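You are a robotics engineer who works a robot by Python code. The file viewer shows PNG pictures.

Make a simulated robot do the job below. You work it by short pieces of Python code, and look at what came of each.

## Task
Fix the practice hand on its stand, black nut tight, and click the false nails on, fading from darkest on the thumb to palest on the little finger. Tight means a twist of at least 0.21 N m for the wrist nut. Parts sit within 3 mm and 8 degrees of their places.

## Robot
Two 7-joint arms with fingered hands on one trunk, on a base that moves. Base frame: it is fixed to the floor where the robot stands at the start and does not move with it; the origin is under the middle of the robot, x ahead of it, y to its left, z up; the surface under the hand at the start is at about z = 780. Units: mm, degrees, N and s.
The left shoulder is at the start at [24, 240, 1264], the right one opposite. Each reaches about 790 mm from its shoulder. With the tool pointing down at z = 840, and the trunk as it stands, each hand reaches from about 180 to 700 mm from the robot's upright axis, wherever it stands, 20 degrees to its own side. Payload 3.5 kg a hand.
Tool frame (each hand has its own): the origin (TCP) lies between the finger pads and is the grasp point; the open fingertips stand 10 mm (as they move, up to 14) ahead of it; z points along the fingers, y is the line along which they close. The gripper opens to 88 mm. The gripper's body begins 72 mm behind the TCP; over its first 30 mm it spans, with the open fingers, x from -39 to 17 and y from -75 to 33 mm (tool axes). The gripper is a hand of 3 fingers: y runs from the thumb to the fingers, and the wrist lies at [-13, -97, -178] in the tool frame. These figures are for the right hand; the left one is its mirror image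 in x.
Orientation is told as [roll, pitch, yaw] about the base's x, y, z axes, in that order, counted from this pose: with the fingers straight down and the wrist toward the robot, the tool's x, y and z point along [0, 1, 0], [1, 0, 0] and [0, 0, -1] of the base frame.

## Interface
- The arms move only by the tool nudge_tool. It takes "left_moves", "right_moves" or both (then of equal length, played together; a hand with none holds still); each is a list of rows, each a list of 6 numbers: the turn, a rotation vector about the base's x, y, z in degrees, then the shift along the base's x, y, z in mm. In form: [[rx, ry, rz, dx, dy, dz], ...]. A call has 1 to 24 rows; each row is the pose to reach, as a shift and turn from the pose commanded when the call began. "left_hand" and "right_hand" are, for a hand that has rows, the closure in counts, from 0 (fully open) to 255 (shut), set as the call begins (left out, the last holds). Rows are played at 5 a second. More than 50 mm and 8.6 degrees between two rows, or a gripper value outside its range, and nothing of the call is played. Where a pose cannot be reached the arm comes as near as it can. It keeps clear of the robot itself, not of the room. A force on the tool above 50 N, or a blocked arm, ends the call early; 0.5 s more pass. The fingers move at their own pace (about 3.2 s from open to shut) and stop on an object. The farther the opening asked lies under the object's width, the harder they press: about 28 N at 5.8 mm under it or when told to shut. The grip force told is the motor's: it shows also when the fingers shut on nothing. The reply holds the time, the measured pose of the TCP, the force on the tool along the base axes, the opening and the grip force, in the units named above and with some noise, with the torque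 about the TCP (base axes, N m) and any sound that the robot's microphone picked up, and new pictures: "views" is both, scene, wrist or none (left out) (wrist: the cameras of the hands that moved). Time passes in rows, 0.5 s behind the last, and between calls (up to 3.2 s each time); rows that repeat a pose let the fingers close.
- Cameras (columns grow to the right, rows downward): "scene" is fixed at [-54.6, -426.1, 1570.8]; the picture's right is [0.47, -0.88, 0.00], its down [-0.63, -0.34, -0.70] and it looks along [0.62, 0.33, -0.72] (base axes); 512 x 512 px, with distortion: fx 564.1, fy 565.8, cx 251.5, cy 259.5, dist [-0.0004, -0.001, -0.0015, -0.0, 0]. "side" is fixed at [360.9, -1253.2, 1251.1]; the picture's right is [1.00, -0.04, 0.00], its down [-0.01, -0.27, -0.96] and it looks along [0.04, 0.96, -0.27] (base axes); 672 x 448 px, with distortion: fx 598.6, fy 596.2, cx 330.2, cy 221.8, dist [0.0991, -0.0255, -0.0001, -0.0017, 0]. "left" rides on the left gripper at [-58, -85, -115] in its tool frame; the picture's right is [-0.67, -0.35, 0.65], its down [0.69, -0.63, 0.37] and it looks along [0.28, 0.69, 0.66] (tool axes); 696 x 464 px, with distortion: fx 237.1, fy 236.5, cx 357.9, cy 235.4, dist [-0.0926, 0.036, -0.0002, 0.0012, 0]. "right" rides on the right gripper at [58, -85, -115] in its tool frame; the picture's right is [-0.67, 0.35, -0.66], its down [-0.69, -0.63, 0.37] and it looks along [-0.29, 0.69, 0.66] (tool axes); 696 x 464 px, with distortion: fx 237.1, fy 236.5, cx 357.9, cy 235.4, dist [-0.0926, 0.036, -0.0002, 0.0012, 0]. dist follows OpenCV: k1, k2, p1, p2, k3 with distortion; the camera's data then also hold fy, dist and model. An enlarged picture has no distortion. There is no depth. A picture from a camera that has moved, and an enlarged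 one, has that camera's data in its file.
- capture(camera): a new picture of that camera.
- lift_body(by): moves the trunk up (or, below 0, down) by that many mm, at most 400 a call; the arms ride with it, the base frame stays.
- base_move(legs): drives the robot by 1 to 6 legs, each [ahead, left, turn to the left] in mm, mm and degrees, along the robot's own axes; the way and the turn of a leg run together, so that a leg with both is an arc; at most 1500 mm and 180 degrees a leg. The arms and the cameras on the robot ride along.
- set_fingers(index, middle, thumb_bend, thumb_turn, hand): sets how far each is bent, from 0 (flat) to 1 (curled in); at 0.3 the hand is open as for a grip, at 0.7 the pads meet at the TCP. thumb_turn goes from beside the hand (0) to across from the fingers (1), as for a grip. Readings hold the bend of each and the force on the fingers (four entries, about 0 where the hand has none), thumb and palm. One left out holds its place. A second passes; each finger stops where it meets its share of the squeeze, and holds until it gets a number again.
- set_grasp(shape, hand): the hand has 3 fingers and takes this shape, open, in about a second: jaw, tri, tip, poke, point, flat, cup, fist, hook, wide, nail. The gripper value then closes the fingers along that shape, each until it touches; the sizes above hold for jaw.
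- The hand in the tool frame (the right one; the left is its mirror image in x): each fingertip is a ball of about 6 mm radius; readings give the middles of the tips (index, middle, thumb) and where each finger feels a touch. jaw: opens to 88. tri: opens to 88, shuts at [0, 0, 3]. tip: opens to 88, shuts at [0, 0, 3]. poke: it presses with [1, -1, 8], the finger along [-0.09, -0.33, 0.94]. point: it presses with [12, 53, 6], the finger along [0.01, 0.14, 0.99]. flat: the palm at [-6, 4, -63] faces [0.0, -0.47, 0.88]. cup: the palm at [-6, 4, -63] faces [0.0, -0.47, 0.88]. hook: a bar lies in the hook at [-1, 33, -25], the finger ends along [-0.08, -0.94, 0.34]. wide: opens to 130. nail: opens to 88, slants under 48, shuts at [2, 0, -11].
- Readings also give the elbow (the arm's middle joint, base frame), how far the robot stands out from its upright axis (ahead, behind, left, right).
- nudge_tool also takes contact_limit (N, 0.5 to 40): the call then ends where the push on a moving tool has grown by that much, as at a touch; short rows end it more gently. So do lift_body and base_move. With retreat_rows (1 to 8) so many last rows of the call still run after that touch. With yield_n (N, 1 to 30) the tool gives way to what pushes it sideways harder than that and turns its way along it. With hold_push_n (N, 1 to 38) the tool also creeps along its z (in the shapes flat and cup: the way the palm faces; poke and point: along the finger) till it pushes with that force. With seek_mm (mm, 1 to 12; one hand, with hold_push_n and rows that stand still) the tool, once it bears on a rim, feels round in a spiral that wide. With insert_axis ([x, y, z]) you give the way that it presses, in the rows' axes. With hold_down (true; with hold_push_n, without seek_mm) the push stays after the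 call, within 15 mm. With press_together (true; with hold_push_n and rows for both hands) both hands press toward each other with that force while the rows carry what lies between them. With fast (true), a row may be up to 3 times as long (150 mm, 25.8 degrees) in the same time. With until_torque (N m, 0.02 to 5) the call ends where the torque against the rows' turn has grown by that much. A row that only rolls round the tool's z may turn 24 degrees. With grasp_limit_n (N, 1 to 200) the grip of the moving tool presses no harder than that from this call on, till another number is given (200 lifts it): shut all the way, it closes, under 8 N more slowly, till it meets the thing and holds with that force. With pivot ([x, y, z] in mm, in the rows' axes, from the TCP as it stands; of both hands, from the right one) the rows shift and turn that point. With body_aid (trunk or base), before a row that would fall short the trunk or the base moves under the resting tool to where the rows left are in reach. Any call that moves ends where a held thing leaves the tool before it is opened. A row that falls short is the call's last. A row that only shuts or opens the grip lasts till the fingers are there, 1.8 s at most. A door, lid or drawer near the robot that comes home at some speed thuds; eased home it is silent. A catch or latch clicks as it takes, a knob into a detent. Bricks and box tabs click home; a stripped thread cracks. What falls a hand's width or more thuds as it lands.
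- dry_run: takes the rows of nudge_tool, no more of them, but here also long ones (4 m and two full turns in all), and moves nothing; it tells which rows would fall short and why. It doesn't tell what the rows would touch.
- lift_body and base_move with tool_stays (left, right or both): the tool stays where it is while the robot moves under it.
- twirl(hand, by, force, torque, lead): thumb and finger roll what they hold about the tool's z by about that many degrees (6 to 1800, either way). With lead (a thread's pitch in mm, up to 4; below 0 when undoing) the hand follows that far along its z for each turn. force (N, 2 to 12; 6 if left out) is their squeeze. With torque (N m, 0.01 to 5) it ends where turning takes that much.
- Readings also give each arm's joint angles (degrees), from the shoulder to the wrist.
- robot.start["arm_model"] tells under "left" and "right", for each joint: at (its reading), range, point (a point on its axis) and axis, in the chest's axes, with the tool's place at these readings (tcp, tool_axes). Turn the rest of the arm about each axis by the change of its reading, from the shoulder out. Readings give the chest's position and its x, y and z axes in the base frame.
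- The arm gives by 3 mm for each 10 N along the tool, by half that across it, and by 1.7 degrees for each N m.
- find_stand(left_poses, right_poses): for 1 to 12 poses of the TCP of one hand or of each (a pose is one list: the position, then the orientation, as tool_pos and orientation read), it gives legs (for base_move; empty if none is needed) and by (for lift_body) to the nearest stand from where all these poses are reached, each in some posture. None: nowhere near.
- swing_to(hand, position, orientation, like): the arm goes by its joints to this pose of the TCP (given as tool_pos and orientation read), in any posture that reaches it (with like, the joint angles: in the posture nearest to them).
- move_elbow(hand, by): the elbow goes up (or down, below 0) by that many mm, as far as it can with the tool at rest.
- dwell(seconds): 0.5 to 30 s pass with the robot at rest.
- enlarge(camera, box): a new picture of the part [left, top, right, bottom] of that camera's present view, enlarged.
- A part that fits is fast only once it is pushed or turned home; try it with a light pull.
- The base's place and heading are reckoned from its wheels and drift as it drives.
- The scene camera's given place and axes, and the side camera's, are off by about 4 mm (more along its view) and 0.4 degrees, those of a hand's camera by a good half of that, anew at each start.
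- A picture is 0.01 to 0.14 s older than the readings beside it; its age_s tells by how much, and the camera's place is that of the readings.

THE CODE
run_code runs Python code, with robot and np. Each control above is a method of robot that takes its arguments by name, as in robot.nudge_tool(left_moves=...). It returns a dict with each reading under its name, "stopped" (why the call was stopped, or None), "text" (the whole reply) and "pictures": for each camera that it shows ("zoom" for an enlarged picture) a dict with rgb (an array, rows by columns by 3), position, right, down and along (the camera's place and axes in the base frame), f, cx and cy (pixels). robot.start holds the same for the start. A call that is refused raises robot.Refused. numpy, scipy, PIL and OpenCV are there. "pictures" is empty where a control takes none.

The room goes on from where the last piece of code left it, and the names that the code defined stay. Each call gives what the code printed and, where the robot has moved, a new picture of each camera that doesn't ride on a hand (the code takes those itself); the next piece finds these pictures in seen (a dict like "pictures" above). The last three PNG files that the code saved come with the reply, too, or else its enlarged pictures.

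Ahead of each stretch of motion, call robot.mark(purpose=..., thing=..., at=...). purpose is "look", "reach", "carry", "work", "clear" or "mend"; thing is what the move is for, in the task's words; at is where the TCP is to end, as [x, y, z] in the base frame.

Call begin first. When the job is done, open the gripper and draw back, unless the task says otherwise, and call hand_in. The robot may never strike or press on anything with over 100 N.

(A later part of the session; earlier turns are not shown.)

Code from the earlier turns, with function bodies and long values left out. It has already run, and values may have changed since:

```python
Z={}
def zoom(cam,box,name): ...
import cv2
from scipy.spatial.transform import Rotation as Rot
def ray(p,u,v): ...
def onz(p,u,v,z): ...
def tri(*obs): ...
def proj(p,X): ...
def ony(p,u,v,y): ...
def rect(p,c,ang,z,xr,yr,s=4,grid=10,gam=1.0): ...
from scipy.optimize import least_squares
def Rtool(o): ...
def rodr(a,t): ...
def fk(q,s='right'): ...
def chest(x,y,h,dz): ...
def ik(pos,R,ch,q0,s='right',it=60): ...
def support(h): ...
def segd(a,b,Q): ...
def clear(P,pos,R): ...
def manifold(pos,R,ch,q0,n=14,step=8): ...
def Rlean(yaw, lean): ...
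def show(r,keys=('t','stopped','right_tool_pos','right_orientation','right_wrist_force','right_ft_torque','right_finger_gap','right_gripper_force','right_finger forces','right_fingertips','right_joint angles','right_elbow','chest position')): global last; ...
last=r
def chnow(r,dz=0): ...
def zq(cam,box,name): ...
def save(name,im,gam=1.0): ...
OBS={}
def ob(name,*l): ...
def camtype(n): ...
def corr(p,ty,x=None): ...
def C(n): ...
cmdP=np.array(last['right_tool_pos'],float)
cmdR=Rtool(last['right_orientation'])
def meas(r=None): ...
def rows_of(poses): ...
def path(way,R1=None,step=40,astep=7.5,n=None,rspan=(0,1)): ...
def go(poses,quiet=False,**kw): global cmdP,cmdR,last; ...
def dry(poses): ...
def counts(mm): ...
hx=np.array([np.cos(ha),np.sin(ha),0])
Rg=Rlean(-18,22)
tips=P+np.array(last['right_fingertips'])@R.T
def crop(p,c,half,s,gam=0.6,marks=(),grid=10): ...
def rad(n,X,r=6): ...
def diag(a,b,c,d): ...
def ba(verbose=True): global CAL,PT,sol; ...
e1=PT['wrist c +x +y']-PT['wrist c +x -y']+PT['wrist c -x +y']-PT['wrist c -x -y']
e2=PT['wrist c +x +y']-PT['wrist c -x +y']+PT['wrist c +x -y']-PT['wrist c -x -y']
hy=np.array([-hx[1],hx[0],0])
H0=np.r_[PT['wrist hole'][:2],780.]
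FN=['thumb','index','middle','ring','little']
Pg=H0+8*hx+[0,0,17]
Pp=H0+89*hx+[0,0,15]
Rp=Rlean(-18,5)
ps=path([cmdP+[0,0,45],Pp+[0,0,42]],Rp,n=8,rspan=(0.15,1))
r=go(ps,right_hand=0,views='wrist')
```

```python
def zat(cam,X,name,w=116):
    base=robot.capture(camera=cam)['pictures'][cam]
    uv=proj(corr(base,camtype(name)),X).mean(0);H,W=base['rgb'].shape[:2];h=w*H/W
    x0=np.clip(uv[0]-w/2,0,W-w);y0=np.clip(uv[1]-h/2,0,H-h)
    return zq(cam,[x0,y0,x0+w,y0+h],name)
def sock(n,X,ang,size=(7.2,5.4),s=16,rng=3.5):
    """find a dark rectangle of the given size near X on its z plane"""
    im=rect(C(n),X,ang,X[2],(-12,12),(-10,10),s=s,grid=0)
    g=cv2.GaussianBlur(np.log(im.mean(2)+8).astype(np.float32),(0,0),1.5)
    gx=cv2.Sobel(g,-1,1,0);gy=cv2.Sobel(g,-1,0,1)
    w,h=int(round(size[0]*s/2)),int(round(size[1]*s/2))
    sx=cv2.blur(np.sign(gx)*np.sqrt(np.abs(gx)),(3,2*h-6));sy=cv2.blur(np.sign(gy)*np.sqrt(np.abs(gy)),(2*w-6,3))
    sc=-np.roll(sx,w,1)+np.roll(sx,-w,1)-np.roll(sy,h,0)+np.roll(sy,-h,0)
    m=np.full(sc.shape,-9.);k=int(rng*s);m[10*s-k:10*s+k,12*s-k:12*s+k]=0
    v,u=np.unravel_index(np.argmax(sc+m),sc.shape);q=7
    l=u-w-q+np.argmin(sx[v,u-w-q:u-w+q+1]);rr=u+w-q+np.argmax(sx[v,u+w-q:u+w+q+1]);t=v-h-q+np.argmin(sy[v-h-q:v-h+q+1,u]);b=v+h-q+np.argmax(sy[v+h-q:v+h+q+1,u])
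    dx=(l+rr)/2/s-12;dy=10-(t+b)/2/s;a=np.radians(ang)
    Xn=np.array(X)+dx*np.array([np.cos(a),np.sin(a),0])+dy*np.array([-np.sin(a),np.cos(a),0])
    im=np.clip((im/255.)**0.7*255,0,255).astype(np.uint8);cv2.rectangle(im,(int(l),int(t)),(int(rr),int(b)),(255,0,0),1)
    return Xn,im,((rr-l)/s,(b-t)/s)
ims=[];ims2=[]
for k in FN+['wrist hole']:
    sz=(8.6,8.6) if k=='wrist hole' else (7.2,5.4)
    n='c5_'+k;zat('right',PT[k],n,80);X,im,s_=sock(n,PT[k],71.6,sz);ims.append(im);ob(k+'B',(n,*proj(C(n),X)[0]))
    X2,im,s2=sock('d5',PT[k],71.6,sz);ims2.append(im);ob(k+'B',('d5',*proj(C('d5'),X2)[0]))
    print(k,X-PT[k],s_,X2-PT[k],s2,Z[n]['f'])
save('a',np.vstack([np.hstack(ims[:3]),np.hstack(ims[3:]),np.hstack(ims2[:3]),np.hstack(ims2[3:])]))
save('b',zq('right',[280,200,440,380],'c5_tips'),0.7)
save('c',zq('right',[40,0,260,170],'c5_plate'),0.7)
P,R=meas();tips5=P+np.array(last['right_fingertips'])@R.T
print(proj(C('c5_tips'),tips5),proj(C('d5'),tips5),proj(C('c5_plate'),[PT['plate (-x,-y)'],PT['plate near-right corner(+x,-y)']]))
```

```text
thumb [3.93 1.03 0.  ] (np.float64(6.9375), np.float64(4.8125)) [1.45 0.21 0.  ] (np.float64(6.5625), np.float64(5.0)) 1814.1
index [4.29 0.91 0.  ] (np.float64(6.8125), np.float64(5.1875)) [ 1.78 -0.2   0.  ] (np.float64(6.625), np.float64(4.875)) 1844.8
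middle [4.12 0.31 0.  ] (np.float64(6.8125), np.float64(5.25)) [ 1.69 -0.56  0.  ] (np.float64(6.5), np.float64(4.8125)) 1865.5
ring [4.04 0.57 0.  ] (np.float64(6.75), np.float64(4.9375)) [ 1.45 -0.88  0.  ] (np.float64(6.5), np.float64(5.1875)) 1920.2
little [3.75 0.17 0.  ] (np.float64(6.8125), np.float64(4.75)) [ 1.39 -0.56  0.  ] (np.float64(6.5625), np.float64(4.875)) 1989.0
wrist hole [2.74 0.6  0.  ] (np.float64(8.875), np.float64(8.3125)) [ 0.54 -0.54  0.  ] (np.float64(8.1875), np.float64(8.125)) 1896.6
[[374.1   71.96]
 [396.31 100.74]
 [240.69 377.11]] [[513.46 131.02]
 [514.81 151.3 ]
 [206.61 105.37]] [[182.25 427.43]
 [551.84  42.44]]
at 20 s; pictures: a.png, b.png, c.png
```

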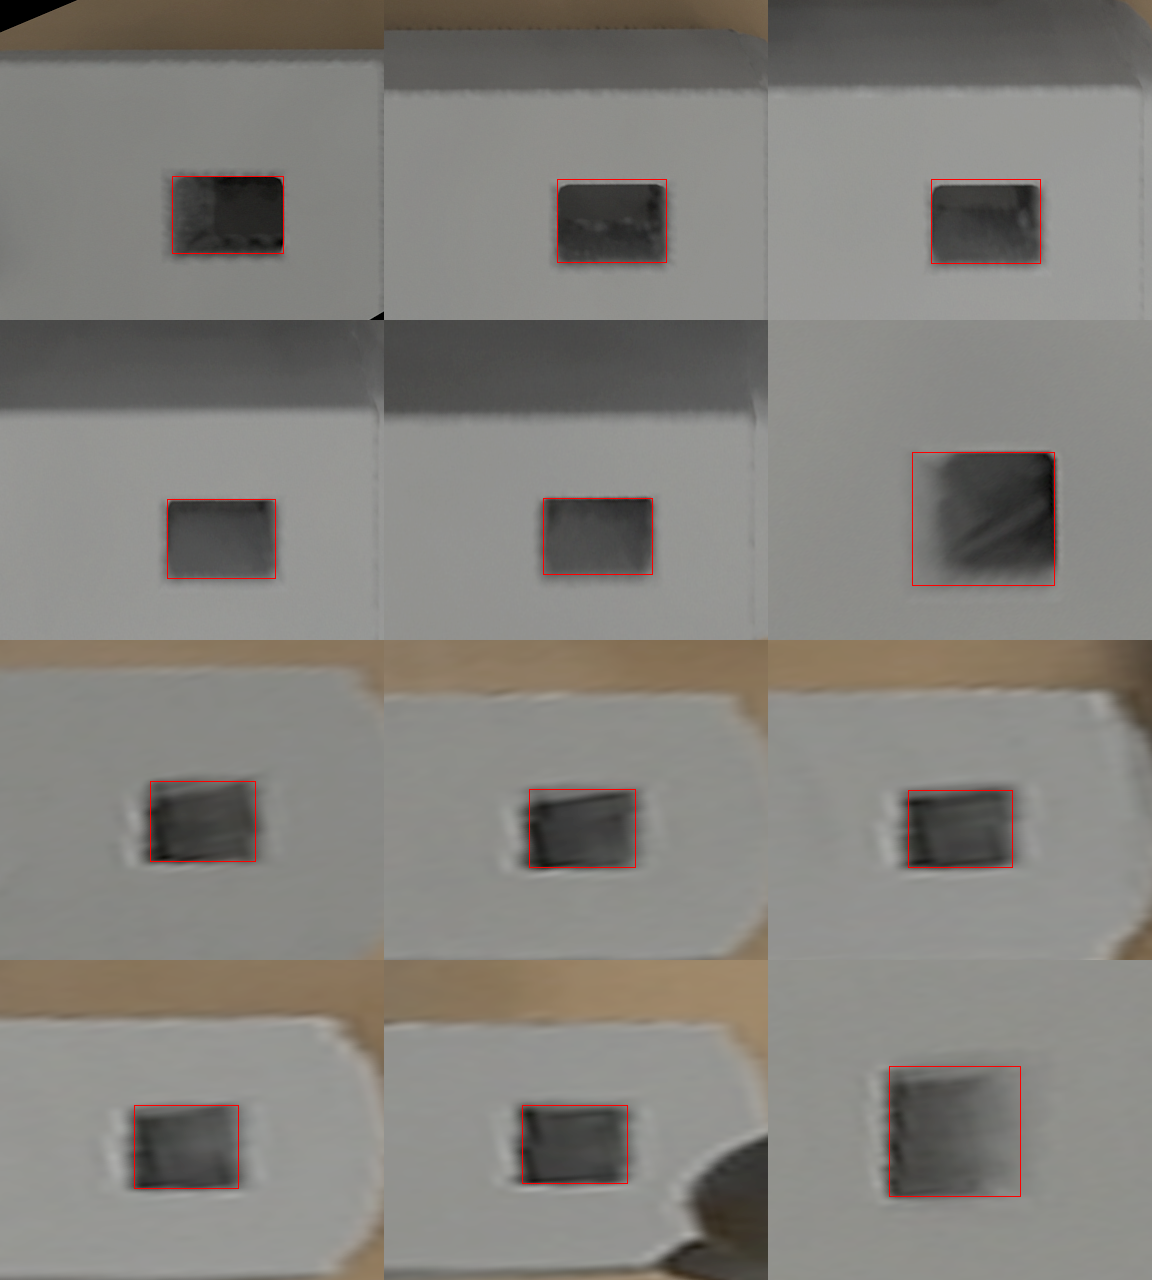

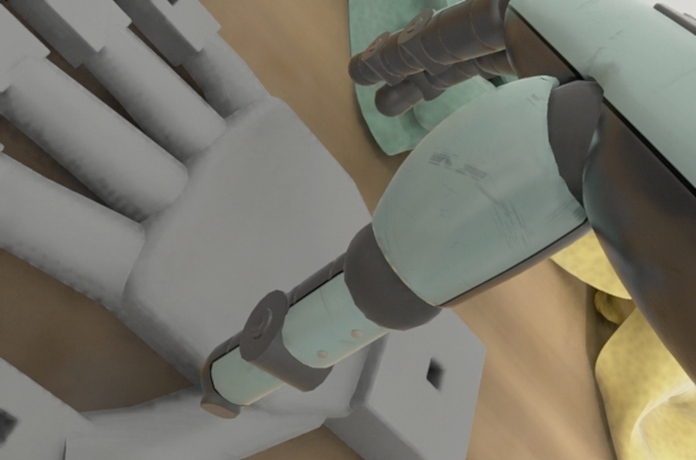

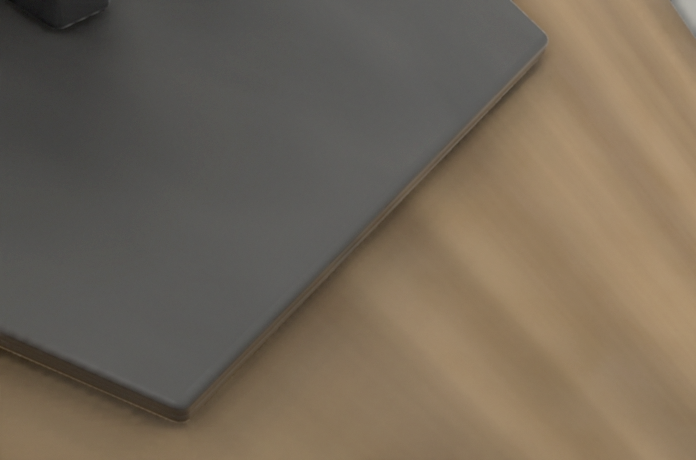

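```python
rc=robot.capture(camera='right');print(rc['text'])
print([Z['c5_'+k]['position'] for k in FN],Z['c5']['position']);print([list(Z['c5_'+k]['along']) for k in FN])
print(Z['c2']['position'],Z['c2_w']['position'],Z['c2_f']['position'])
allims=[]
for n in ['s_h1','d_hand','d2','r_hand','c1_hand','c2_f']:
    for k in FN:
        if n=='c2_f' and k not in('ring','little'): continue
        if n=='d2' and k=='little':continue
        X,im,s_=sock(n,PT[k],72,(6.8,4.9),rng=2.5);allims.append(cv2.resize(im,None,fx=.5,fy=.5,interpolation=cv2.INTER_AREA));ob(k,(n,*proj(C(n),X)[0]))
for k in FN: OBS[k].pop('s_hand',None)
for k,n in (('thumb','c3_t'),('little','c3_l'),('thumb','d3'),('little','d3')):
    X,im,s_=sock(n,PT[k]+[2,0,0],72,(6.8,4.9),rng=3.5);allims.append(cv2.resize(im,None,fx=.5,fy=.5,interpolation=cv2.INTER_AREA));ob(k+'C',(n,*proj(C(n),X)[0]));print(k,n,X-PT[k])
while len(allims)%6: allims.append(allims[0]*0)
save('a',np.vstack([np.hstack(allims[i:i+6]) for i in range(0,len(allims),6)]))
ob('plate (-x,-y)',('c5_plate',184,407));ob('plate near-right corner(+x,-y)',('c5_plate',548,37))
KN=[('c2_w',tips[0],(488.5,45.5),4),('c2_w',tips[1],(528,84),4),('c2_w',tips[2],(343,374),7),('d2',tips[2],(201,179),4),('d2',tips[1],(473,209),4)]
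ba()
```

```text
taken
[array([ 528.5, -149.1,  949. ]), array([ 528.5, -149.1,  949. ]), array([ 528.5, -149.1,  949. ]), array([ 528.5, -149.1,  949. ]), array([ 528.5, -149.1,  949. ])] [ 528.5 -149.1  949. ]
[[np.float64(0.5538), np.float64(-0.5405), np.float64(-0.6333)], [np.float64(0.5538), np.float64(-0.5405), np.float64(-0.6333)], [np.float64(0.5538), np.float64(-0.5405), np.float64(-0.6333)], [np.float64(0.5538), np.float64(-0.5405), np.float64(-0.6333)], [np.float64(0.5538), np.float64(-0.5405), np.float64(-0.6333)]]
[ 514.9 -200.6  935.8] [ 514.9 -200.6  935.8] [ 514.9 -200.6  935.8]
thumb c3_t [1.97 0.11 0.  ]
little c3_l [-0.54 -0.62  0.  ]
thumb d3 [0.45 0.37 0.  ]
little d3 [ 0.56 -0.09  0.  ]
rms 0.54
[[ 2.96  1.88 -2.51  0.05  0.41  0.23]
 [-5.52  2.01 -2.92 -0.09  0.34  0.25]
 [-4.53  1.75 -4.13  0.21  0.05 -0.43]] [ 3.67 -3.08 -0.37]
sd hand [0.72 0.65 0.86 0.13 0.13 0.14]
known res [-1.23 -0.01 -1.81 -0.59  0.23 -2.06 -0.17 -0.18 -0.05  0.56]
['c1', 'c2', 'c3', 'c5', 'r'] [[ 0.27  0.2   0.37 -0.06  0.07 -0.06]
 [-0.18 -0.52 -0.12  0.07 -0.03  0.02]
 [ 0.14  0.04 -0.3   0.02  0.01  0.01]
 [-0.13  0.92  0.01 -0.06 -0.01 -0.04]
 [ 0.16 -0.07 -0.1   0.02  0.02  0.03]]
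bolt tip [756.38   9.78 872.71] [1.61 1.82 1.48]
wrist hole [ 559.36 -326.01  811.84] [0.57 0.62 0.72]
wrist c -x -y [ 527.4  -342.25  810.73] [0.71 0.79 0.93]
wrist c +x -y [ 575.81 -358.09  811.15] [0.68 0.73 0.83]
wrist c +x +y [ 592.48 -307.31  810.82] [0.69 0.73 0.84]
wrist c -x +y [ 543.97 -291.1   810.56] [0.64 0.72 0.83]
thumb [ 521.48 -195.95  796.65] [0.67 0.79 0.87]
index [ 573.97 -149.91  796.34] [0.74 0.88 0.9 ]
middle [ 602.39 -148.38  796.12] [0.75 0.89 0.9 ]
ring [ 625.48 -164.33  796.18] [0.74 0.85 0.87]
little [ 644.21 -192.32  796.14] [0.73 0.8  0.85]
nut [ 362.55 -210.44  801.08] [0.87 1.01 1.17]
tray -x-y [ 263.14 -324.23  785.48] [1.08 1.22 1.47]
tray +x-y [ 365.61 -341.64  785.74] [0.94 1.08 1.2 ]
tray +x+y [ 395.19 -166.47  786.34] [1.   1.29 1.39]
plate near-right corner(+x,-y) [798.56 -71.87 788.55] [1.44 1.3  1.3 ]
plate (-x,-y) [602.04 -92.33 788.31] [1.01 1.04 1.31]
key-- [750.44  -1.49 848.25] [1.37 1.68 1.3 ]
key+- [764.48   0.19 848.6 ] [1.41 1.7  1.31]
key-+ [748.25  18.14 848.36] [1.41 1.75 1.34]
thumbB [ 522.98 -196.1   796.53] [0.65 0.77 0.86]
indexB [ 575.79 -150.37  796.27] [0.72 0.8  0.91]
middleB [ 603.95 -149.24  796.19] [0.74 0.81 0.9 ]
ringB [ 627.08 -165.28  796.27] [0.74 0.8  0.87]
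littleB [ 645.59 -193.38  796.19] [0.72 0.77 0.84]
wrist holeB [ 559.98 -326.39  811.68] [0.57 0.78 0.73]
thumbC [ 522.13 -195.86  796.53] [0.66 0.87 0.88]
littleC [ 644.69 -192.8   795.97] [0.75 0.93 0.83]
at 20 s; pictures: a.png
```

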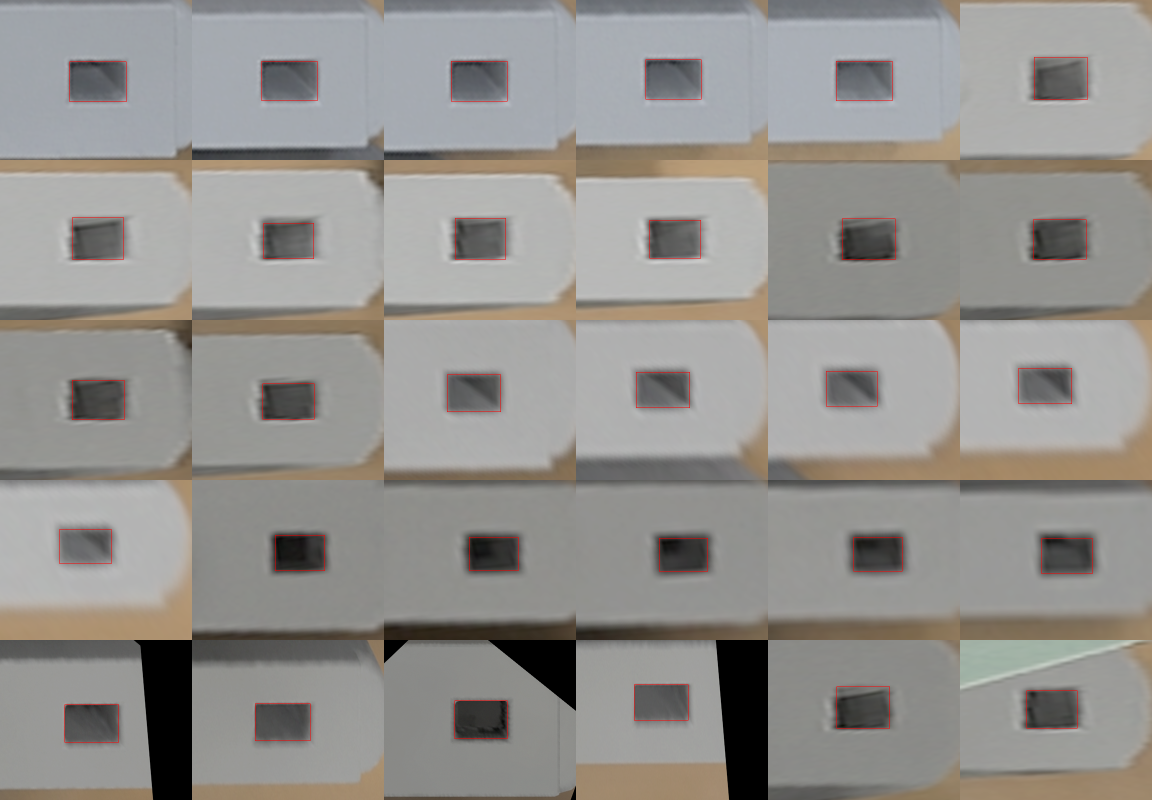

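```python
Hc=np.r_[PT['wrist hole'][:2],780.3]
e1=PT['wrist c +x +y']-PT['wrist c +x -y']+PT['wrist c -x +y']-PT['wrist c -x -y'];print(np.degrees(np.arctan2(e1[1],e1[0])))
print('block centre',np.mean([PT[k] for k in PT if k.startswith('wrist c')],0)-Hc)
a=np.radians(72.15);Rh=rodr([0,0,1],a)
HM={k:Rh.T@(PT[k]-Hc) for k in FN+['wrist hole']};print(HM)
for k in FN: HM[k][2]=16.0
HM['wrist hole'][2]=31
def fitpose(obs,x0,prior=None):
    """obs: (image, model point, uv, sigma px); x = xyz + roll,pitch,yaw"""
    def f(x):
        R=Rot.from_euler('xyz',x[3:],degrees=True).as_matrix()
        o=[(proj(C(n),x[:3]+R@np.array(m))[0]-uv)/sg for n,m,uv,sg in obs]
        if prior is not None:o.append((x-np.array(x0))/prior)
        return np.concatenate(o)
    s=least_squares(f,np.array(x0,float));return s.x,s.fun,np.sqrt(np.diag(np.linalg.inv(s.jac.T@s.jac)))
o5=[('c5_'+k,HM[k],OBS[k+'B']['c5_'+k],2 if k in FN else 4) for k in HM]
print(fitpose(o5,[*Hc,0,0,72]))
x5,f_,_=fitpose(o5,[*Hc,0,0,72],np.array([9,9,2,.1,.1,9]));print(x5,f_)
xd,f_,_=fitpose([('d5',HM[k],OBS[k+'B']['d5'],1) for k in HM],[*Hc,0,0,72],np.array([9,9,.2,.1,.1,9]));print(xd,f_)
def inhand(n,x):
    c=C(n);R=Rot.from_euler('xyz',x[3:],degrees=True).as_matrix();q=dict(c)
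    q.update(position=R.T@(c['position']-x[:3]),right=R.T@c['right'],down=R.T@c['down'],along=R.T@c['along']);return q
A_,B_=inhand('c5_tips',x5),inhand('d5',xd);R5h=Rot.from_euler('xyz',x5[3:],degrees=True).as_matrix();P,R=meas()
for nm,a,b in (('index',(365,68),(508,133)),('middle',(391,102),(505,152)),('thumb',(225,385),(199,110))):
    X,e=tri((A_,*a),(B_,*b));print(nm,X,e,'tool',R.T@(x5[:3]+R5h@X-P))
print('TCP in hand',R5h.T@(P-x5[:3]),R5h.T@(cmdP-x5[:3]))
def overlay(c,lines,gam=0.7,s=1.5):
    im=cv2.resize(np.clip((c['rgb']/255.)**gam*255,0,255).astype(np.uint8),None,fx=s,fy=s,interpolation=cv2.INTER_CUBIC)
    for L in lines:
        uv=(proj(c,np.array(L,float))+.5)*s-.5;cv2.polylines(im,[np.round(uv*16).astype(np.int32)],False,(255,0,0),1,cv2.LINE_AA,4)
    return im
L=[[[58,s*42,5],[98,s*42,5],[98,s*42,20],[58,s*42,20],[58,s*42,5]] for s in (1,-1)]
save('a',overlay(A_,L));save('b',overlay(B_,L))
```

```text
71.93998132222328
block centre [ 0.55  1.32 30.52]
{'thumb': array([112.19,  75.93,  16.35]), 'index': array([172.11,  40.07,  16.04]), 'middle': array([182.27,  13.5 ,  15.82]), 'ring': array([174.16, -13.37,  15.88]), 'little': array([153.26, -39.79,  15.84]), 'wrist hole': array([ 0.  ,  0.  , 31.54])}
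(array([ 560.85, -326.08,  781.11,    0.02,    0.22,   71.73]), array([-0.23, -0.06,  0.59,  0.72, -0.04, -1.06, -0.39,  0.34, -0.1 , -0.03,  0.21,  0.14]), array([0.27, 0.11, 0.57, 0.26, 0.22, 0.09]))
[ 560.93 -326.06  780.66    0.      0.04   71.77] [-0.23  0.15  0.67  0.89  0.04 -1.18 -0.29  0.15 -0.09 -0.16 -0.54  0.07  0.17 -0.01  0.18  0.03  0.36 -0.03]
[ 560.03 -325.93  780.28    0.02    0.07   71.78] [-0.11  0.39 -0.31  0.    0.22 -0.35  0.3  -0.37  0.05 -0.4  -0.13  0.5   0.07  0.01 -0.08  0.23  0.69 -0.02]
index [ 96.97 -47.93  54.26] [0.2, 0.2] tool [ 7.06 48.99  2.14]
middle [ 81.56 -48.04  53.73] [0.22, 0.22] tool [-8.24 49.04  4.  ]
thumb [89.94 53.09 54.26] [1.03, 1.03] tool [  0.47 -52.05   2.71]
TCP in hand [89.92  1.03 57.  ] [88.78  2.08 56.4 ]
at 20 s; pictures: a.png, b.png
```

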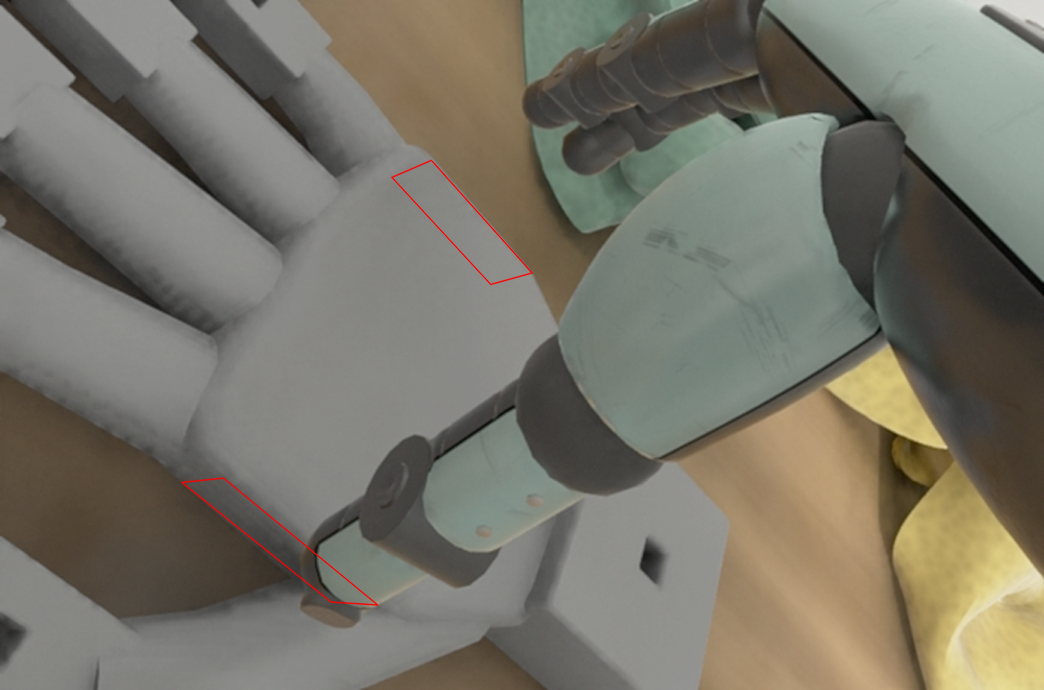

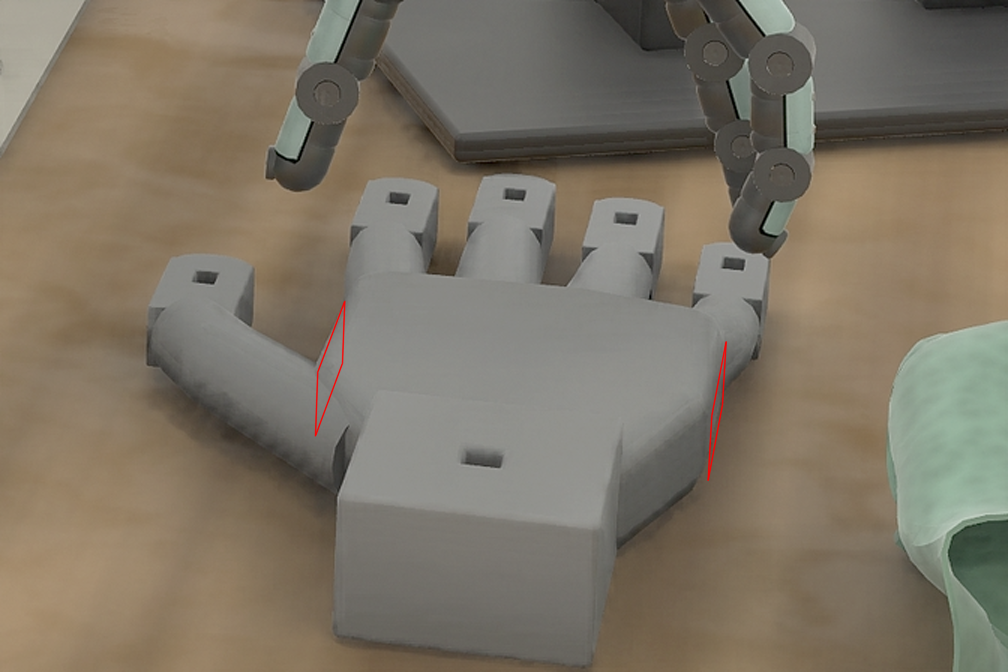

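```python
Pp=cmdP+R5h@np.array([-1.5,-2,-40])
robot.mark(purpose='mend',thing='practice hand',at=[float(a) for a in Pp])
r=go(path([Pp],n=5),contact_limit=5,quiet=True);print(r['stopped'],r['right_tool_pos'],r['right_finger forces'],r['right_fingertips'])
if not r['stopped']:
    r=go([(cmdP,cmdR)]*3,right_hand=255,views='wrist');Z['c6']=r['pictures']['right'];save('a',Z['c6'],0.7);R6=r
    save('b',zq('side',[370,268,490,348],'d6'),0.7)
```

```text
None [588.3, -242.6, 798.7] [1.8, 0.0, 0.0, 0.0, 0.5, 0.0] [[5.0, 50.0, 1.5], [-8.6, 50.7, 4.2], [-0.3, -49.7, 1.4]]
t: 23.5
right_tool_pos: [588.5, -241.3, 799.6]
right_orientation: [-4.9, -0.1, -18.0]
right_wrist_force: [-0.4, 0.1, 2.7]
right_mean force: [-0.08, 0.07, 3.08]
right_ft_torque: [-0.03, -0.06, 0.0]
right_finger_gap: 79.8
right_gripper_force: 11.5
right_bend: [0.3, 0.33, 0.34, 0.97]
right_finger forces: [8.2, 3.7, 0.0, 0.0, 12.0, 0.0]
right_fingertips: [[5.1, 49.2, 2.5], [-9.4, 47.2, 2.8], [-0.7, -46.9, 1.7]]
right_touch: [[6.3, 42.5, -7.0], [-8.8, 41.8, 3.8], [-0.2, -42.2, -7.5]]
right_joint angles: [-5.9, 27.9, 0.9, 99.9, 20.3, -89.8, 85.7]
right_elbow: [263.9, -378.6, 997.5]
right joints allow a turn about the tool's z of: [120.0, -70.0]
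robot x, y, heading: [27.3, -75.2, 36.7]
chest position: [15.9, -86.6, 1263.8]
stops so far: 1
at 24 s; pictures: scene, side, a.png, b.png
```

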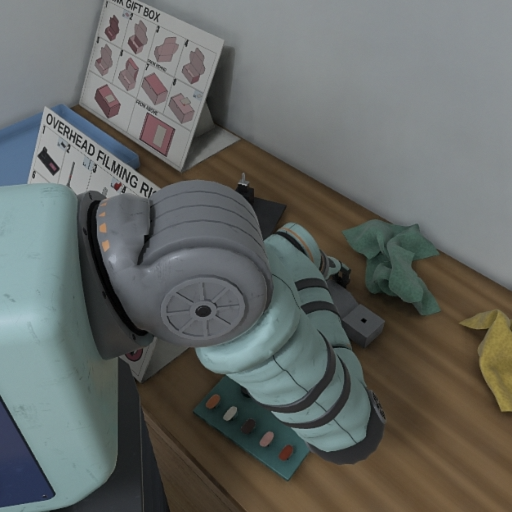

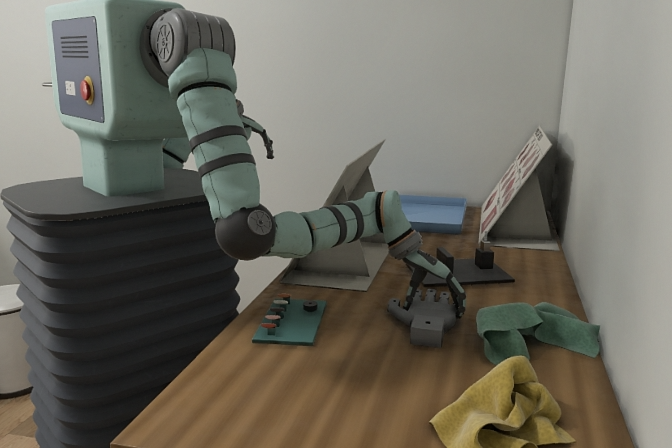

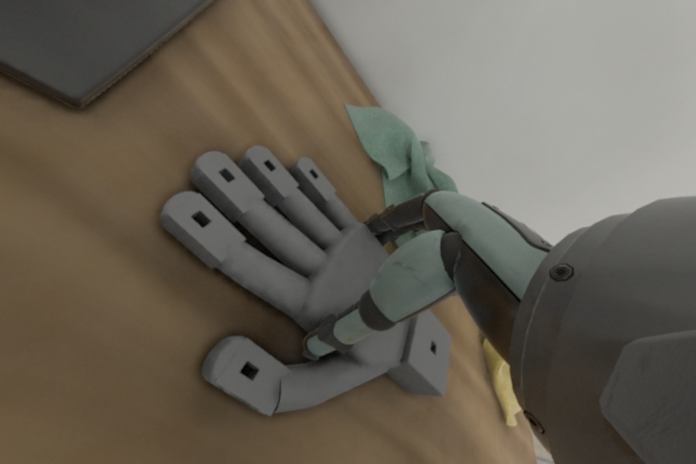

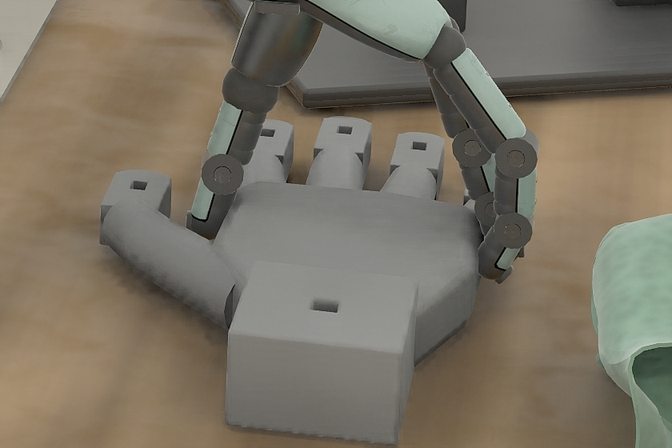

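```python
def sock3(n,x,m,size=(6.8,4.9),rng=3.5):
    Z['_t']=inhand(n,x)
    global C
    C_=C;C=lambda q:Z['_t']
    try: X,im,s_=sock('_t',np.array(m,float),0,size,rng=rng)
    finally: C=C_
    return proj(Z['_t'],X)[0],im,X-m
def findhand(tag,x0,keys=None,prior=None,w=90,shoot=True):
    keys=keys or list(HM);R=Rot.from_euler('xyz',x0[3:],degrees=True).as_matrix()
    if shoot:
        for k in keys: zat('right',x0[:3]+R@HM[k],tag+'_'+k,w)
    x=np.array(x0,float)
    for it in range(2):
        o=[];ims=[]
        for k in keys:
            uv,im,d=sock3(tag+'_'+k,x,HM[k],(8.5,8.3) if k=='wrist hole' else (6.8,4.9),rng=5 if it==0 else 2);o.append((tag+'_'+k,HM[k],uv,2 if k in FN else 4));ims.append(cv2.resize(im,None,fx=.6,fy=.6,interpolation=cv2.INTER_AREA))
        x,f,sd=fitpose(o,x0,prior)
    print(tag,x,'res',np.abs(f).max().round(1),'sd',sd)
    return x,np.hstack(ims),o
x6,im6,o6=findhand('c6',x5+[1,0,0,0,0,0])
robot.mark(purpose='carry',thing='practice hand',at=[668,0,848])
r=go(path([cmdP+[0,0,22]],n=5),views='wrist');Z['c7']=r['pictures']['right'];save('a',Z['c7'],0.7);R7=r
save('b',zq('side',[370,268,490,348],'d7'),0.7)
x7,im7,o7=findhand('c7',x6+[0,0,17,0,-1.5,0]);save('c',np.vstack([im6,im7]))
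```

```text
c6 [ 560.85 -327.04  780.42    0.11    0.29   71.85] res 0.6 sd [0.25 0.09 0.48 0.2  0.18 0.08]
t: 25.0
right_tool_pos: [588.2, -242.0, 818.7]
right_orientation: [-4.9, 0.0, -18.0]
right_wrist_force: [-0.5, -0.1, -2.8]
right_ft_torque: [0.03, -0.02, 0.0]
right_finger_gap: 80.1
right_gripper_force: 23.8
right_bend: [0.3, 0.34, 0.36, 0.98]
right_finger forces: [18.0, 6.6, 0.1, 0.1, 25.1, 0.1]
right_fingertips: [[4.6, 49.0, 3.1], [-9.2, 45.4, 3.4], [-0.7, -46.9, 1.7]]
right_touch: [[7.2, 42.1, -4.8], [-9.2, 42.3, 3.5], [-0.3, -42.3, -6.0]]
right_joint angles: [-6.2, 28.3, 2.4, 103.8, 23.2, -94.4, 85.9]
right_elbow: [266.9, -380.6, 998.9]
right joints allow a turn about the tool's z of: [120.0, -300.0]
robot x, y, heading: [27.3, -75.2, 36.7]
chest position: [16.8, -86.9, 1264.1]
stops so far: 1
c7 [ 559.7  -325.91  801.68    1.23    1.31   72.21] res 0.7 sd [0.24 0.09 0.49 0.2  0.19 0.08]
at 25 s; pictures: scene, side, a.png, b.png, c.png
```

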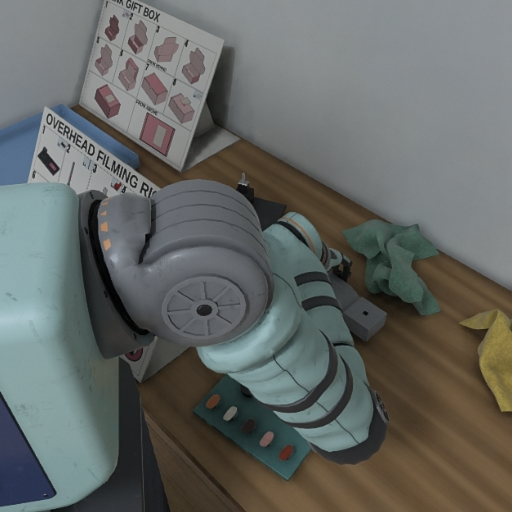

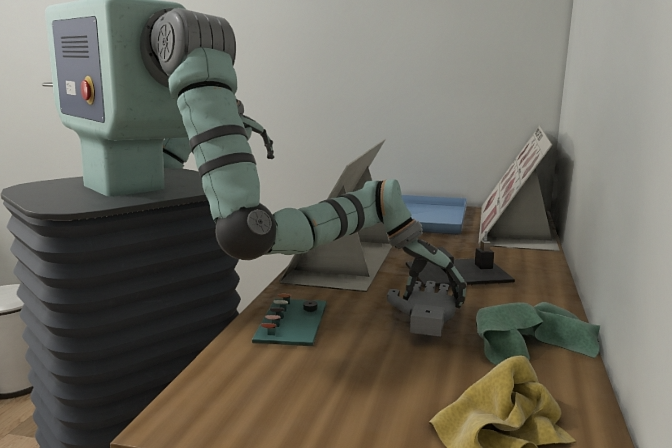

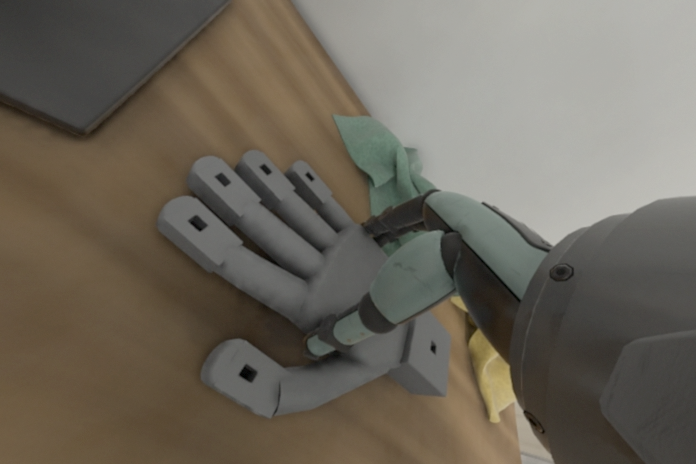

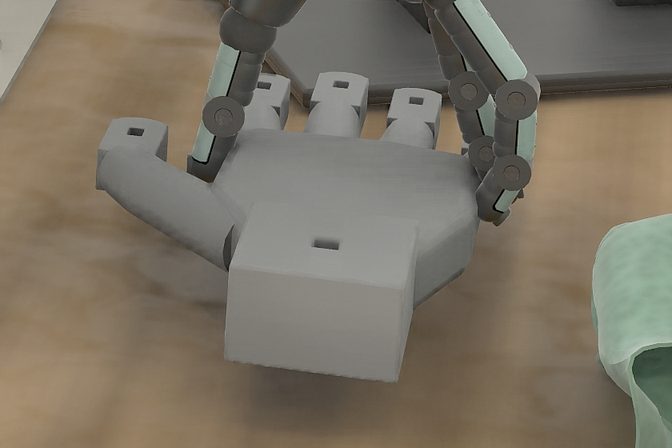

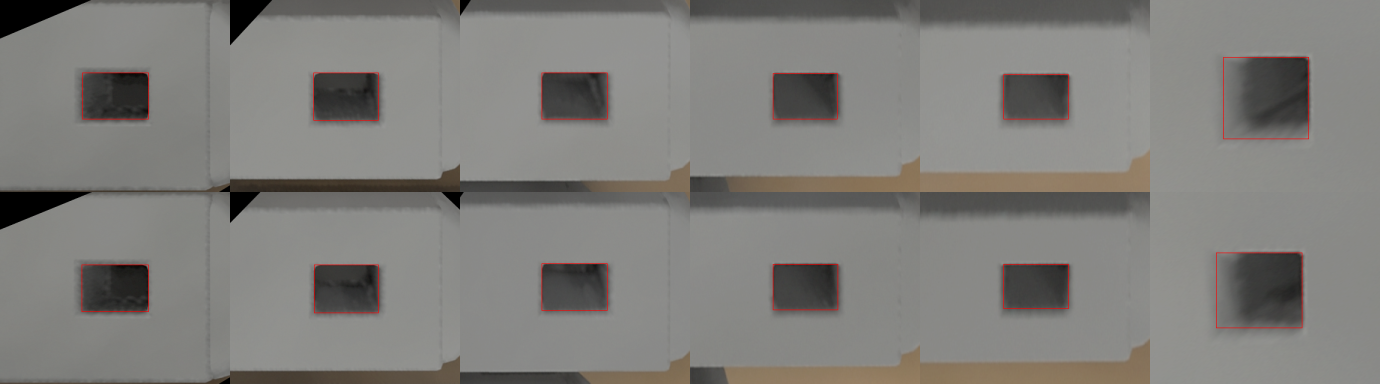

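```python
def E(x): return Rot.from_euler('xyz',x[3:],degrees=True).as_matrix()
def tool_for(xt,xnow,P,R):
    dR=E(xt)@E(xnow).T;return np.array(xt[:3])+dR@(P-xnow[:3]),dR@R
P,R=meas()
Pt,Rt=tool_for(np.array([756.4,9.5,884,0,0,186.2]),x7,P,R);print(Pt)
full=path([cmdP+[5,15,92],Pt+[0,0,4]],Rt,n=22,rspan=(0.12,1))
q=np.array(last['right_joint angles']);ch=chnow(last)
for Pq,Rq in full[1::2]:
    q,e,J=ik(Pq,Rq,ch,q);dR=Rq@R.T;hp=[Pq+dR@(x7[:3]+E(x7)@np.array(m)-P) for m in ([-27,-26,0],[196,13,0],[126,86,0])]
    print(Pq.round(),round(e,1),J[3].round(),clear(J,Pq,Rq),[h.round() for h in hp])
Pm,Rm=full[14]
ps=path([cmdP+[5,15,92],Pm],Rm,n=18,rspan=(0.15,1));dry(ps)
```

```text
[668.61   1.06 903.08]
[ 589. -241.  830.] 0.2 [ 266. -379.  999.] ('fore2', 94) [array([ 577., -359.,  813.]), array([ 608., -135.,  809.]), array([ 517., -179.,  812.])]
[ 590. -237.  857.] 0.0 [ 270. -374.  998.] ('fore2', 87) [array([ 578., -355.,  840.]), array([ 609., -130.,  835.]), array([ 518., -175.,  838.])]
[ 594. -225.  888.] 0.1 [ 283. -400. 1015.] ('cam', 87) [array([ 611., -342.,  871.]), array([ 587., -117.,  867.]), array([ 509., -182.,  870.])]
[ 603. -198.  907.] 0.0 [ 306. -412. 1033.] ('cam', 73) [array([ 648., -307.,  889.]), array([569., -95., 887.]), array([ 510., -177.,  889.])]
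[ 614. -166.  910.] 0.1 [ 330. -413. 1047.] ('cam', 69) [array([ 684., -261.,  892.]), array([556., -74., 890.]), array([ 518., -168.,  892.])]
[ 624. -133.  909.] 0.1 [ 356. -406. 1060.] ('cam', 72) [array([ 715., -208.,  891.]), array([546., -58., 890.]), array([ 533., -158.,  892.])]
[ 635. -101.  909.] 0.0 [ 382. -390. 1071.] ('cam', 82) [array([ 742., -151.,  890.]), array([541., -46., 890.]), array([ 552., -147.,  891.])]
[646. -68. 908.] 0.0 [ 407. -364. 1080.] ('cam', 98) [array([761., -91., 889.]), array([541., -38., 889.]), array([ 577., -133.,  890.])]
[657. -35. 908.] 0.0 [ 429. -327. 1087.] ('cam', 120) [array([774., -30., 888.]), array([548., -32., 889.]), array([ 605., -115.,  889.])]
[665. -10. 907.] 0.1 [ 445. -289. 1095.] ('fore2', 133) [array([780.,  18., 888.]), array([558., -27., 888.]), array([630., -98., 888.])]
[669.   1. 907.] 0.0 [ 451. -271. 1100.] ('fore', 126) [array([780.,  38., 888.]), array([563., -25., 888.]), array([640., -90., 888.])]
['every row is in reach']
at 25 s; pictures: scene, side
```

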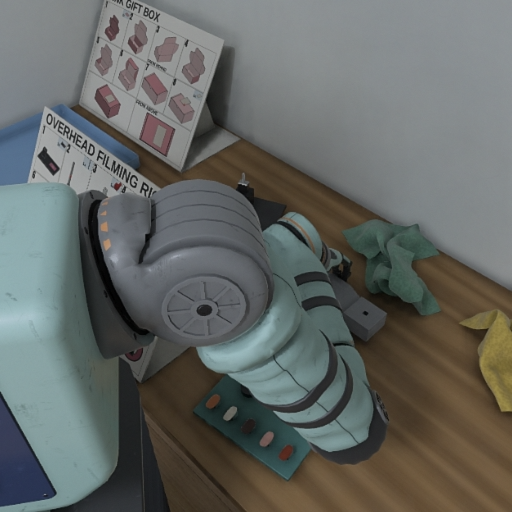

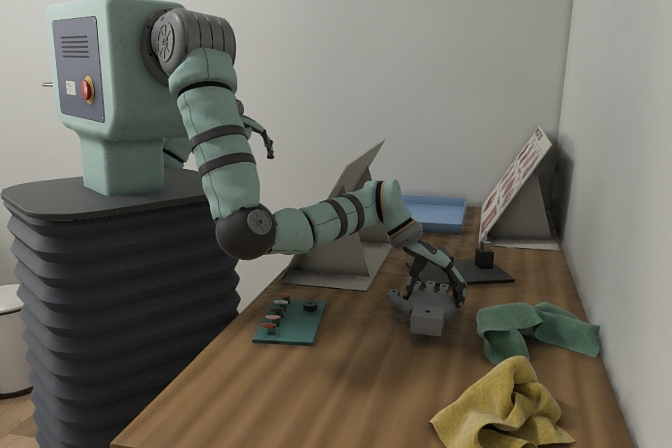

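```python
Pm,Rm=full[11]
for q,J in manifold(Pm,Rm,ch,last['right_joint angles'])[::3]: print(q.round(),J[3].round(),clear(J,Pm,Rm))
ps=path([cmdP+[5,15,92],Pm],Rm,n=13,rspan=(0.2,1))
r=go(ps,views='wrist');Z['c8']=r['pictures']['right'];save('a',Z['c8'],0.7);R8=r
save('b',zat('right',[756,10,840],'c8_stud',100),0.6)
P8,R8t=meas();dR=R8t@R.T
def moved(x,P0,R0,P1,R1):
    dR=R1@R0.T;e=Rot.from_matrix(dR@E(x)).as_euler('xyz',degrees=True);e[2]%=360;return np.r_[P1+dR@(x[:3]-P0),e]
xp=moved(x7,P,R,P8,R8t);print('pred',xp)
x8,im8,o8=findhand('c8',xp)
save('c',zq('side',[390,180,540,290],'d8'),0.7)
```

```text
[ 49.  85. -82. 107.  42. -38.  80.] [ 458. -405. 1261.] ('cam', 72)
[ 36.  83. -65. 107.  47. -42.  72.] [ 447. -418. 1236.] ('cam', 72)
[ 24.  79. -48. 107.  51. -48.  63.] [ 433. -429. 1205.] ('cam', 72)
[ 14.  72. -32. 106.  55. -55.  55.] [ 413. -436. 1164.] ('cam', 72)
[  7.  61. -17. 106.  57. -65.  45.] [ 387. -430. 1113.] ('cam', 72)
[  4.  47.  -4. 105.  57. -76.  36.] [ 356. -406. 1060.] ('cam', 72)
[  5.  33.   8. 105.  55. -86.  25.] [ 325. -360. 1014.] ('cam', 72)
[  8.  18.  20. 106.  51. -95.  15.] [ 301. -299.  985.] ('cam', 72)
[  14.    5.   32.  106.   45. -101.    3.] [ 286. -231.  976.] ('cam', 72)
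[  22.   -6.   45.  107.   38. -104.  -10.] [ 280. -166.  986.] ('fore2', 46)
t: 28.1
right_tool_pos: [623.3, -133.3, 911.2]
right_orientation: [-4.0, 0.0, 38.3]
right_wrist_force: [-0.1, -0.4, -2.7]
right_ft_torque: [0.05, 0.02, 0.0]
right_finger_gap: 80.5
right_gripper_force: 28.1
right_bend: [0.31, 0.34, 0.37, 0.97]
right_finger forces: [22.1, 8.8, 0.0, 0.1, 31.8, 0.0]
right_fingertips: [[5.1, 48.1, 3.2], [-9.2, 45.4, 3.4], [0.1, -48.3, 2.5]]
right_touch: [[6.5, 42.0, -4.0], [-9.1, 41.0, 3.8], [0.4, -42.1, -6.0]]
right_joint angles: [4.5, 45.8, -2.7, 105.8, 56.8, -77.8, 35.2]
right_elbow: [351.3, -402.3, 1052.9]
right joints allow a turn about the tool's z of: [160.0, -260.0]
robot x, y, heading: [27.3, -75.2, 36.7]
chest position: [16.4, -87.7, 1265.8]
stops so far: 1
pred [ 677.12 -203.35  892.79    1.23    0.41  128.51]
c8 [ 677.78 -203.51  891.15    1.7     1.18  128.21] res 0.7 sd [0.19 0.18 0.49 0.21 0.19 0.08]
at 28 s; pictures: scene, side, a.png, b.png, c.png
```

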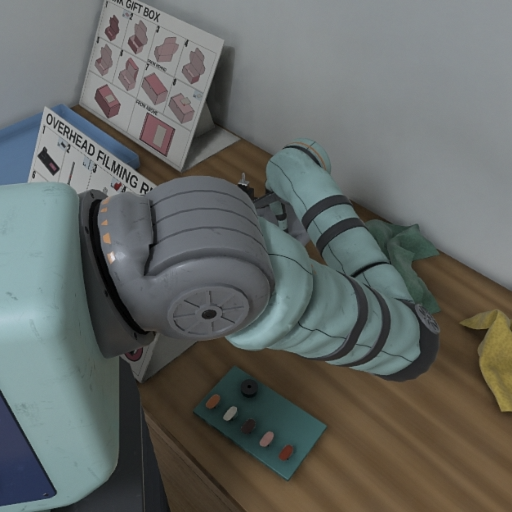

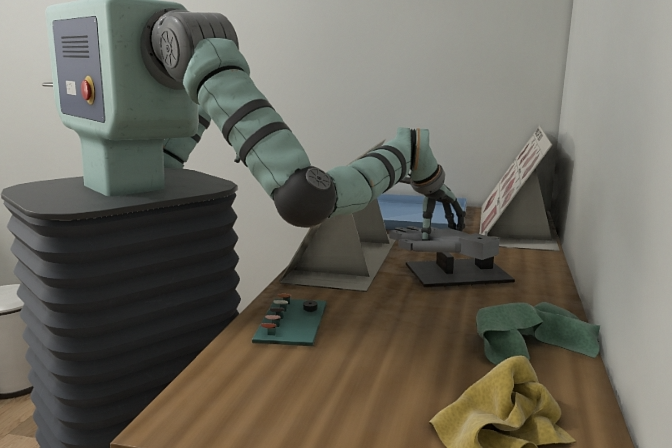

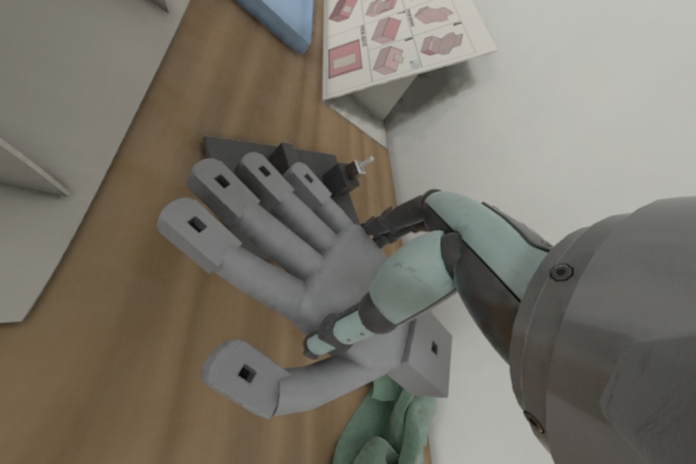

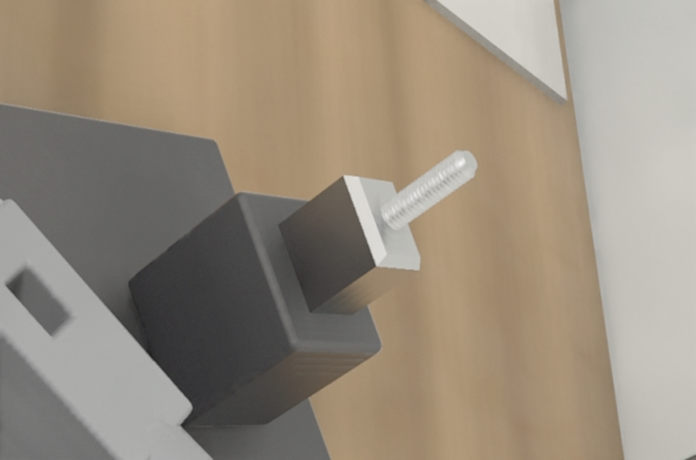

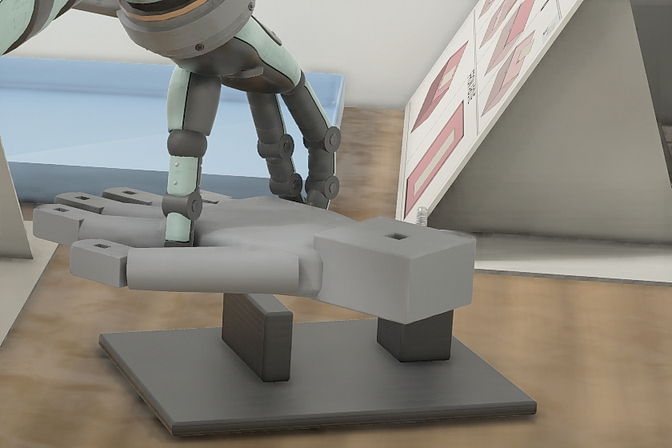

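```python
ob('key--',('c8_stud',376,266));ob('key+-',('c8_stud',419.5,269.5));ob('key-+',('c8_stud',343,176));ob('bolt tip',('c8_stud',472,156),('d_stud',318.5,47))
OBS['bolt tip'].pop('d_stand',None)
ob('keyb--',('c8_stud',309,312),('d_stud',297,235),('s_stand',285,142))
ims=[]
for (n,m,uv,sg),k in zip(o8,HM):
    if k in('thumb','index','wrist hole'):
        ob(k+'D',(n,*uv));u2,im,d=sock3('d8',x8,HM[k],(8.5,8.3) if k=='wrist hole' else (6.8,4.9),rng=5);ob(k+'D',('d8',*u2));ims.append(im);print(k,u2,d)
ba(False)
for k in PT:
    if k.startswith(('key','bolt','plate','nut','tray')):print(k,PT[k],[ (n,(proj(C(n),PT[k])[0]-uv).round(1).tolist()) for n,uv in OBS[k].items()])
kc=(PT['key+-']+PT['key-+'])/2;print('key centre',kc)
save('a',np.hstack(ims))
```

```text
thumb [101.51 245.56] [-0.34  0.03  0.  ]
index [ 61.   209.45] [-0.59  0.19  0.  ]
wrist hole [396.45 235.68] [ 0.41 -0.5   0.  ]
rms 0.52
[[ 2.96  1.72 -1.84  0.04  0.43  0.24]
 [-5.19  2.59 -2.05 -0.07  0.34  0.24]
 [-4.39  1.76 -3.9   0.2   0.03 -0.44]] [ 3.9  -2.94 -0.38]
sd hand [0.66 0.54 0.73 0.11 0.11 0.11]
known res [-1.31 -0.05 -1.88 -0.62  0.11 -2.01 -0.24 -0.23 -0.06  0.53]
['c1', 'c2', 'c3', 'c5', 'c8', 'r'] [[ 0.27  0.24  0.33 -0.07  0.07 -0.06]
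 [-0.19 -0.49 -0.1   0.07 -0.03  0.02]
 [ 0.15  0.05 -0.33  0.02  0.01  0.02]
 [-0.1   0.97  0.01 -0.06 -0.   -0.04]
 [-0.   -0.07  0.05  0.01 -0.01 -0.02]
 [ 0.17 -0.08 -0.1   0.02  0.03  0.03]]
bolt tip [756.28   9.25 872.98] [('s_stand', [-0.9, -0.6]), ('c1_stand', [1.4, 4.2]), ('c8_stud', [-1.9, 0.1]), ('d_stud', [0.9, -2.5])]
nut [ 362.78 -210.53  801.06] [('s_tray', [0.4, -0.0]), ('d_tray', [0.0, 0.1]), ('r_tray', [0.4, -0.9])]
tray -x-y [ 263.46 -324.21  785.37] [('s_tray', [-0.4, 1.0]), ('d_tray', [0.3, -0.3]), ('r_tray', [1.1, -1.1])]
tray +x-y [ 365.85 -341.67  785.7 ] [('s_tray', [0.3, -1.6]), ('d_tray', [-1.2, 0.8]), ('r_tray', [0.9, -1.4])]
tray +x+y [ 395.38 -166.62  786.36] [('s_tray', [0.4, -1.0]), ('d_tray', [-0.5, 0.4]), ('r_tray', [0.5, -0.7])]
plate near-right corner(+x,-y) [798.26 -72.26 788.72] [('s_stand', [-0.3, 0.2]), ('d_stand', [-0.2, 1.2]), ('c1_stand', [1.4, 0.9]), ('c5_plate', [0.9, 3.8])]
plate (-x,-y) [602.   -92.65 788.45] [('s_stand', [-0.7, -1.9]), ('d_stand', [0.6, 0.3]), ('c1_stand', [6.1, 1.6]), ('c5_plate', [-1.2, 9.2])]
key-- [750.15  -2.06 848.45] [('s_stand', [0.3, 0.3]), ('d_stud', [0.0, 0.1]), ('c1_stand', [2.0, 2.2]), ('c8_stud', [-0.4, -0.5])]
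key+- [764.05  -0.64 848.82] [('s_stand', [0.1, -0.1]), ('d_stud', [0.0, -0.1]), ('c1_stand', [1.0, 3.7]), ('c8_stud', [-0.1, -0.9])]
key-+ [747.95  17.51 848.57] [('s_stand', [0.2, -0.2]), ('d_stud', [0.5, -0.6]), ('c1_stand', [0.2, 3.3]), ('c8_stud', [-0.4, -0.5])]
keyb-- [750.43  -1.9  828.72] [('c8_stud', [0.2, -0.9]), ('d_stud', [-0.5, 0.7]), ('s_stand', [0.4, 0.0])]
key centre [756.     8.43 848.7 ]
at 28 s; pictures: a.png
```

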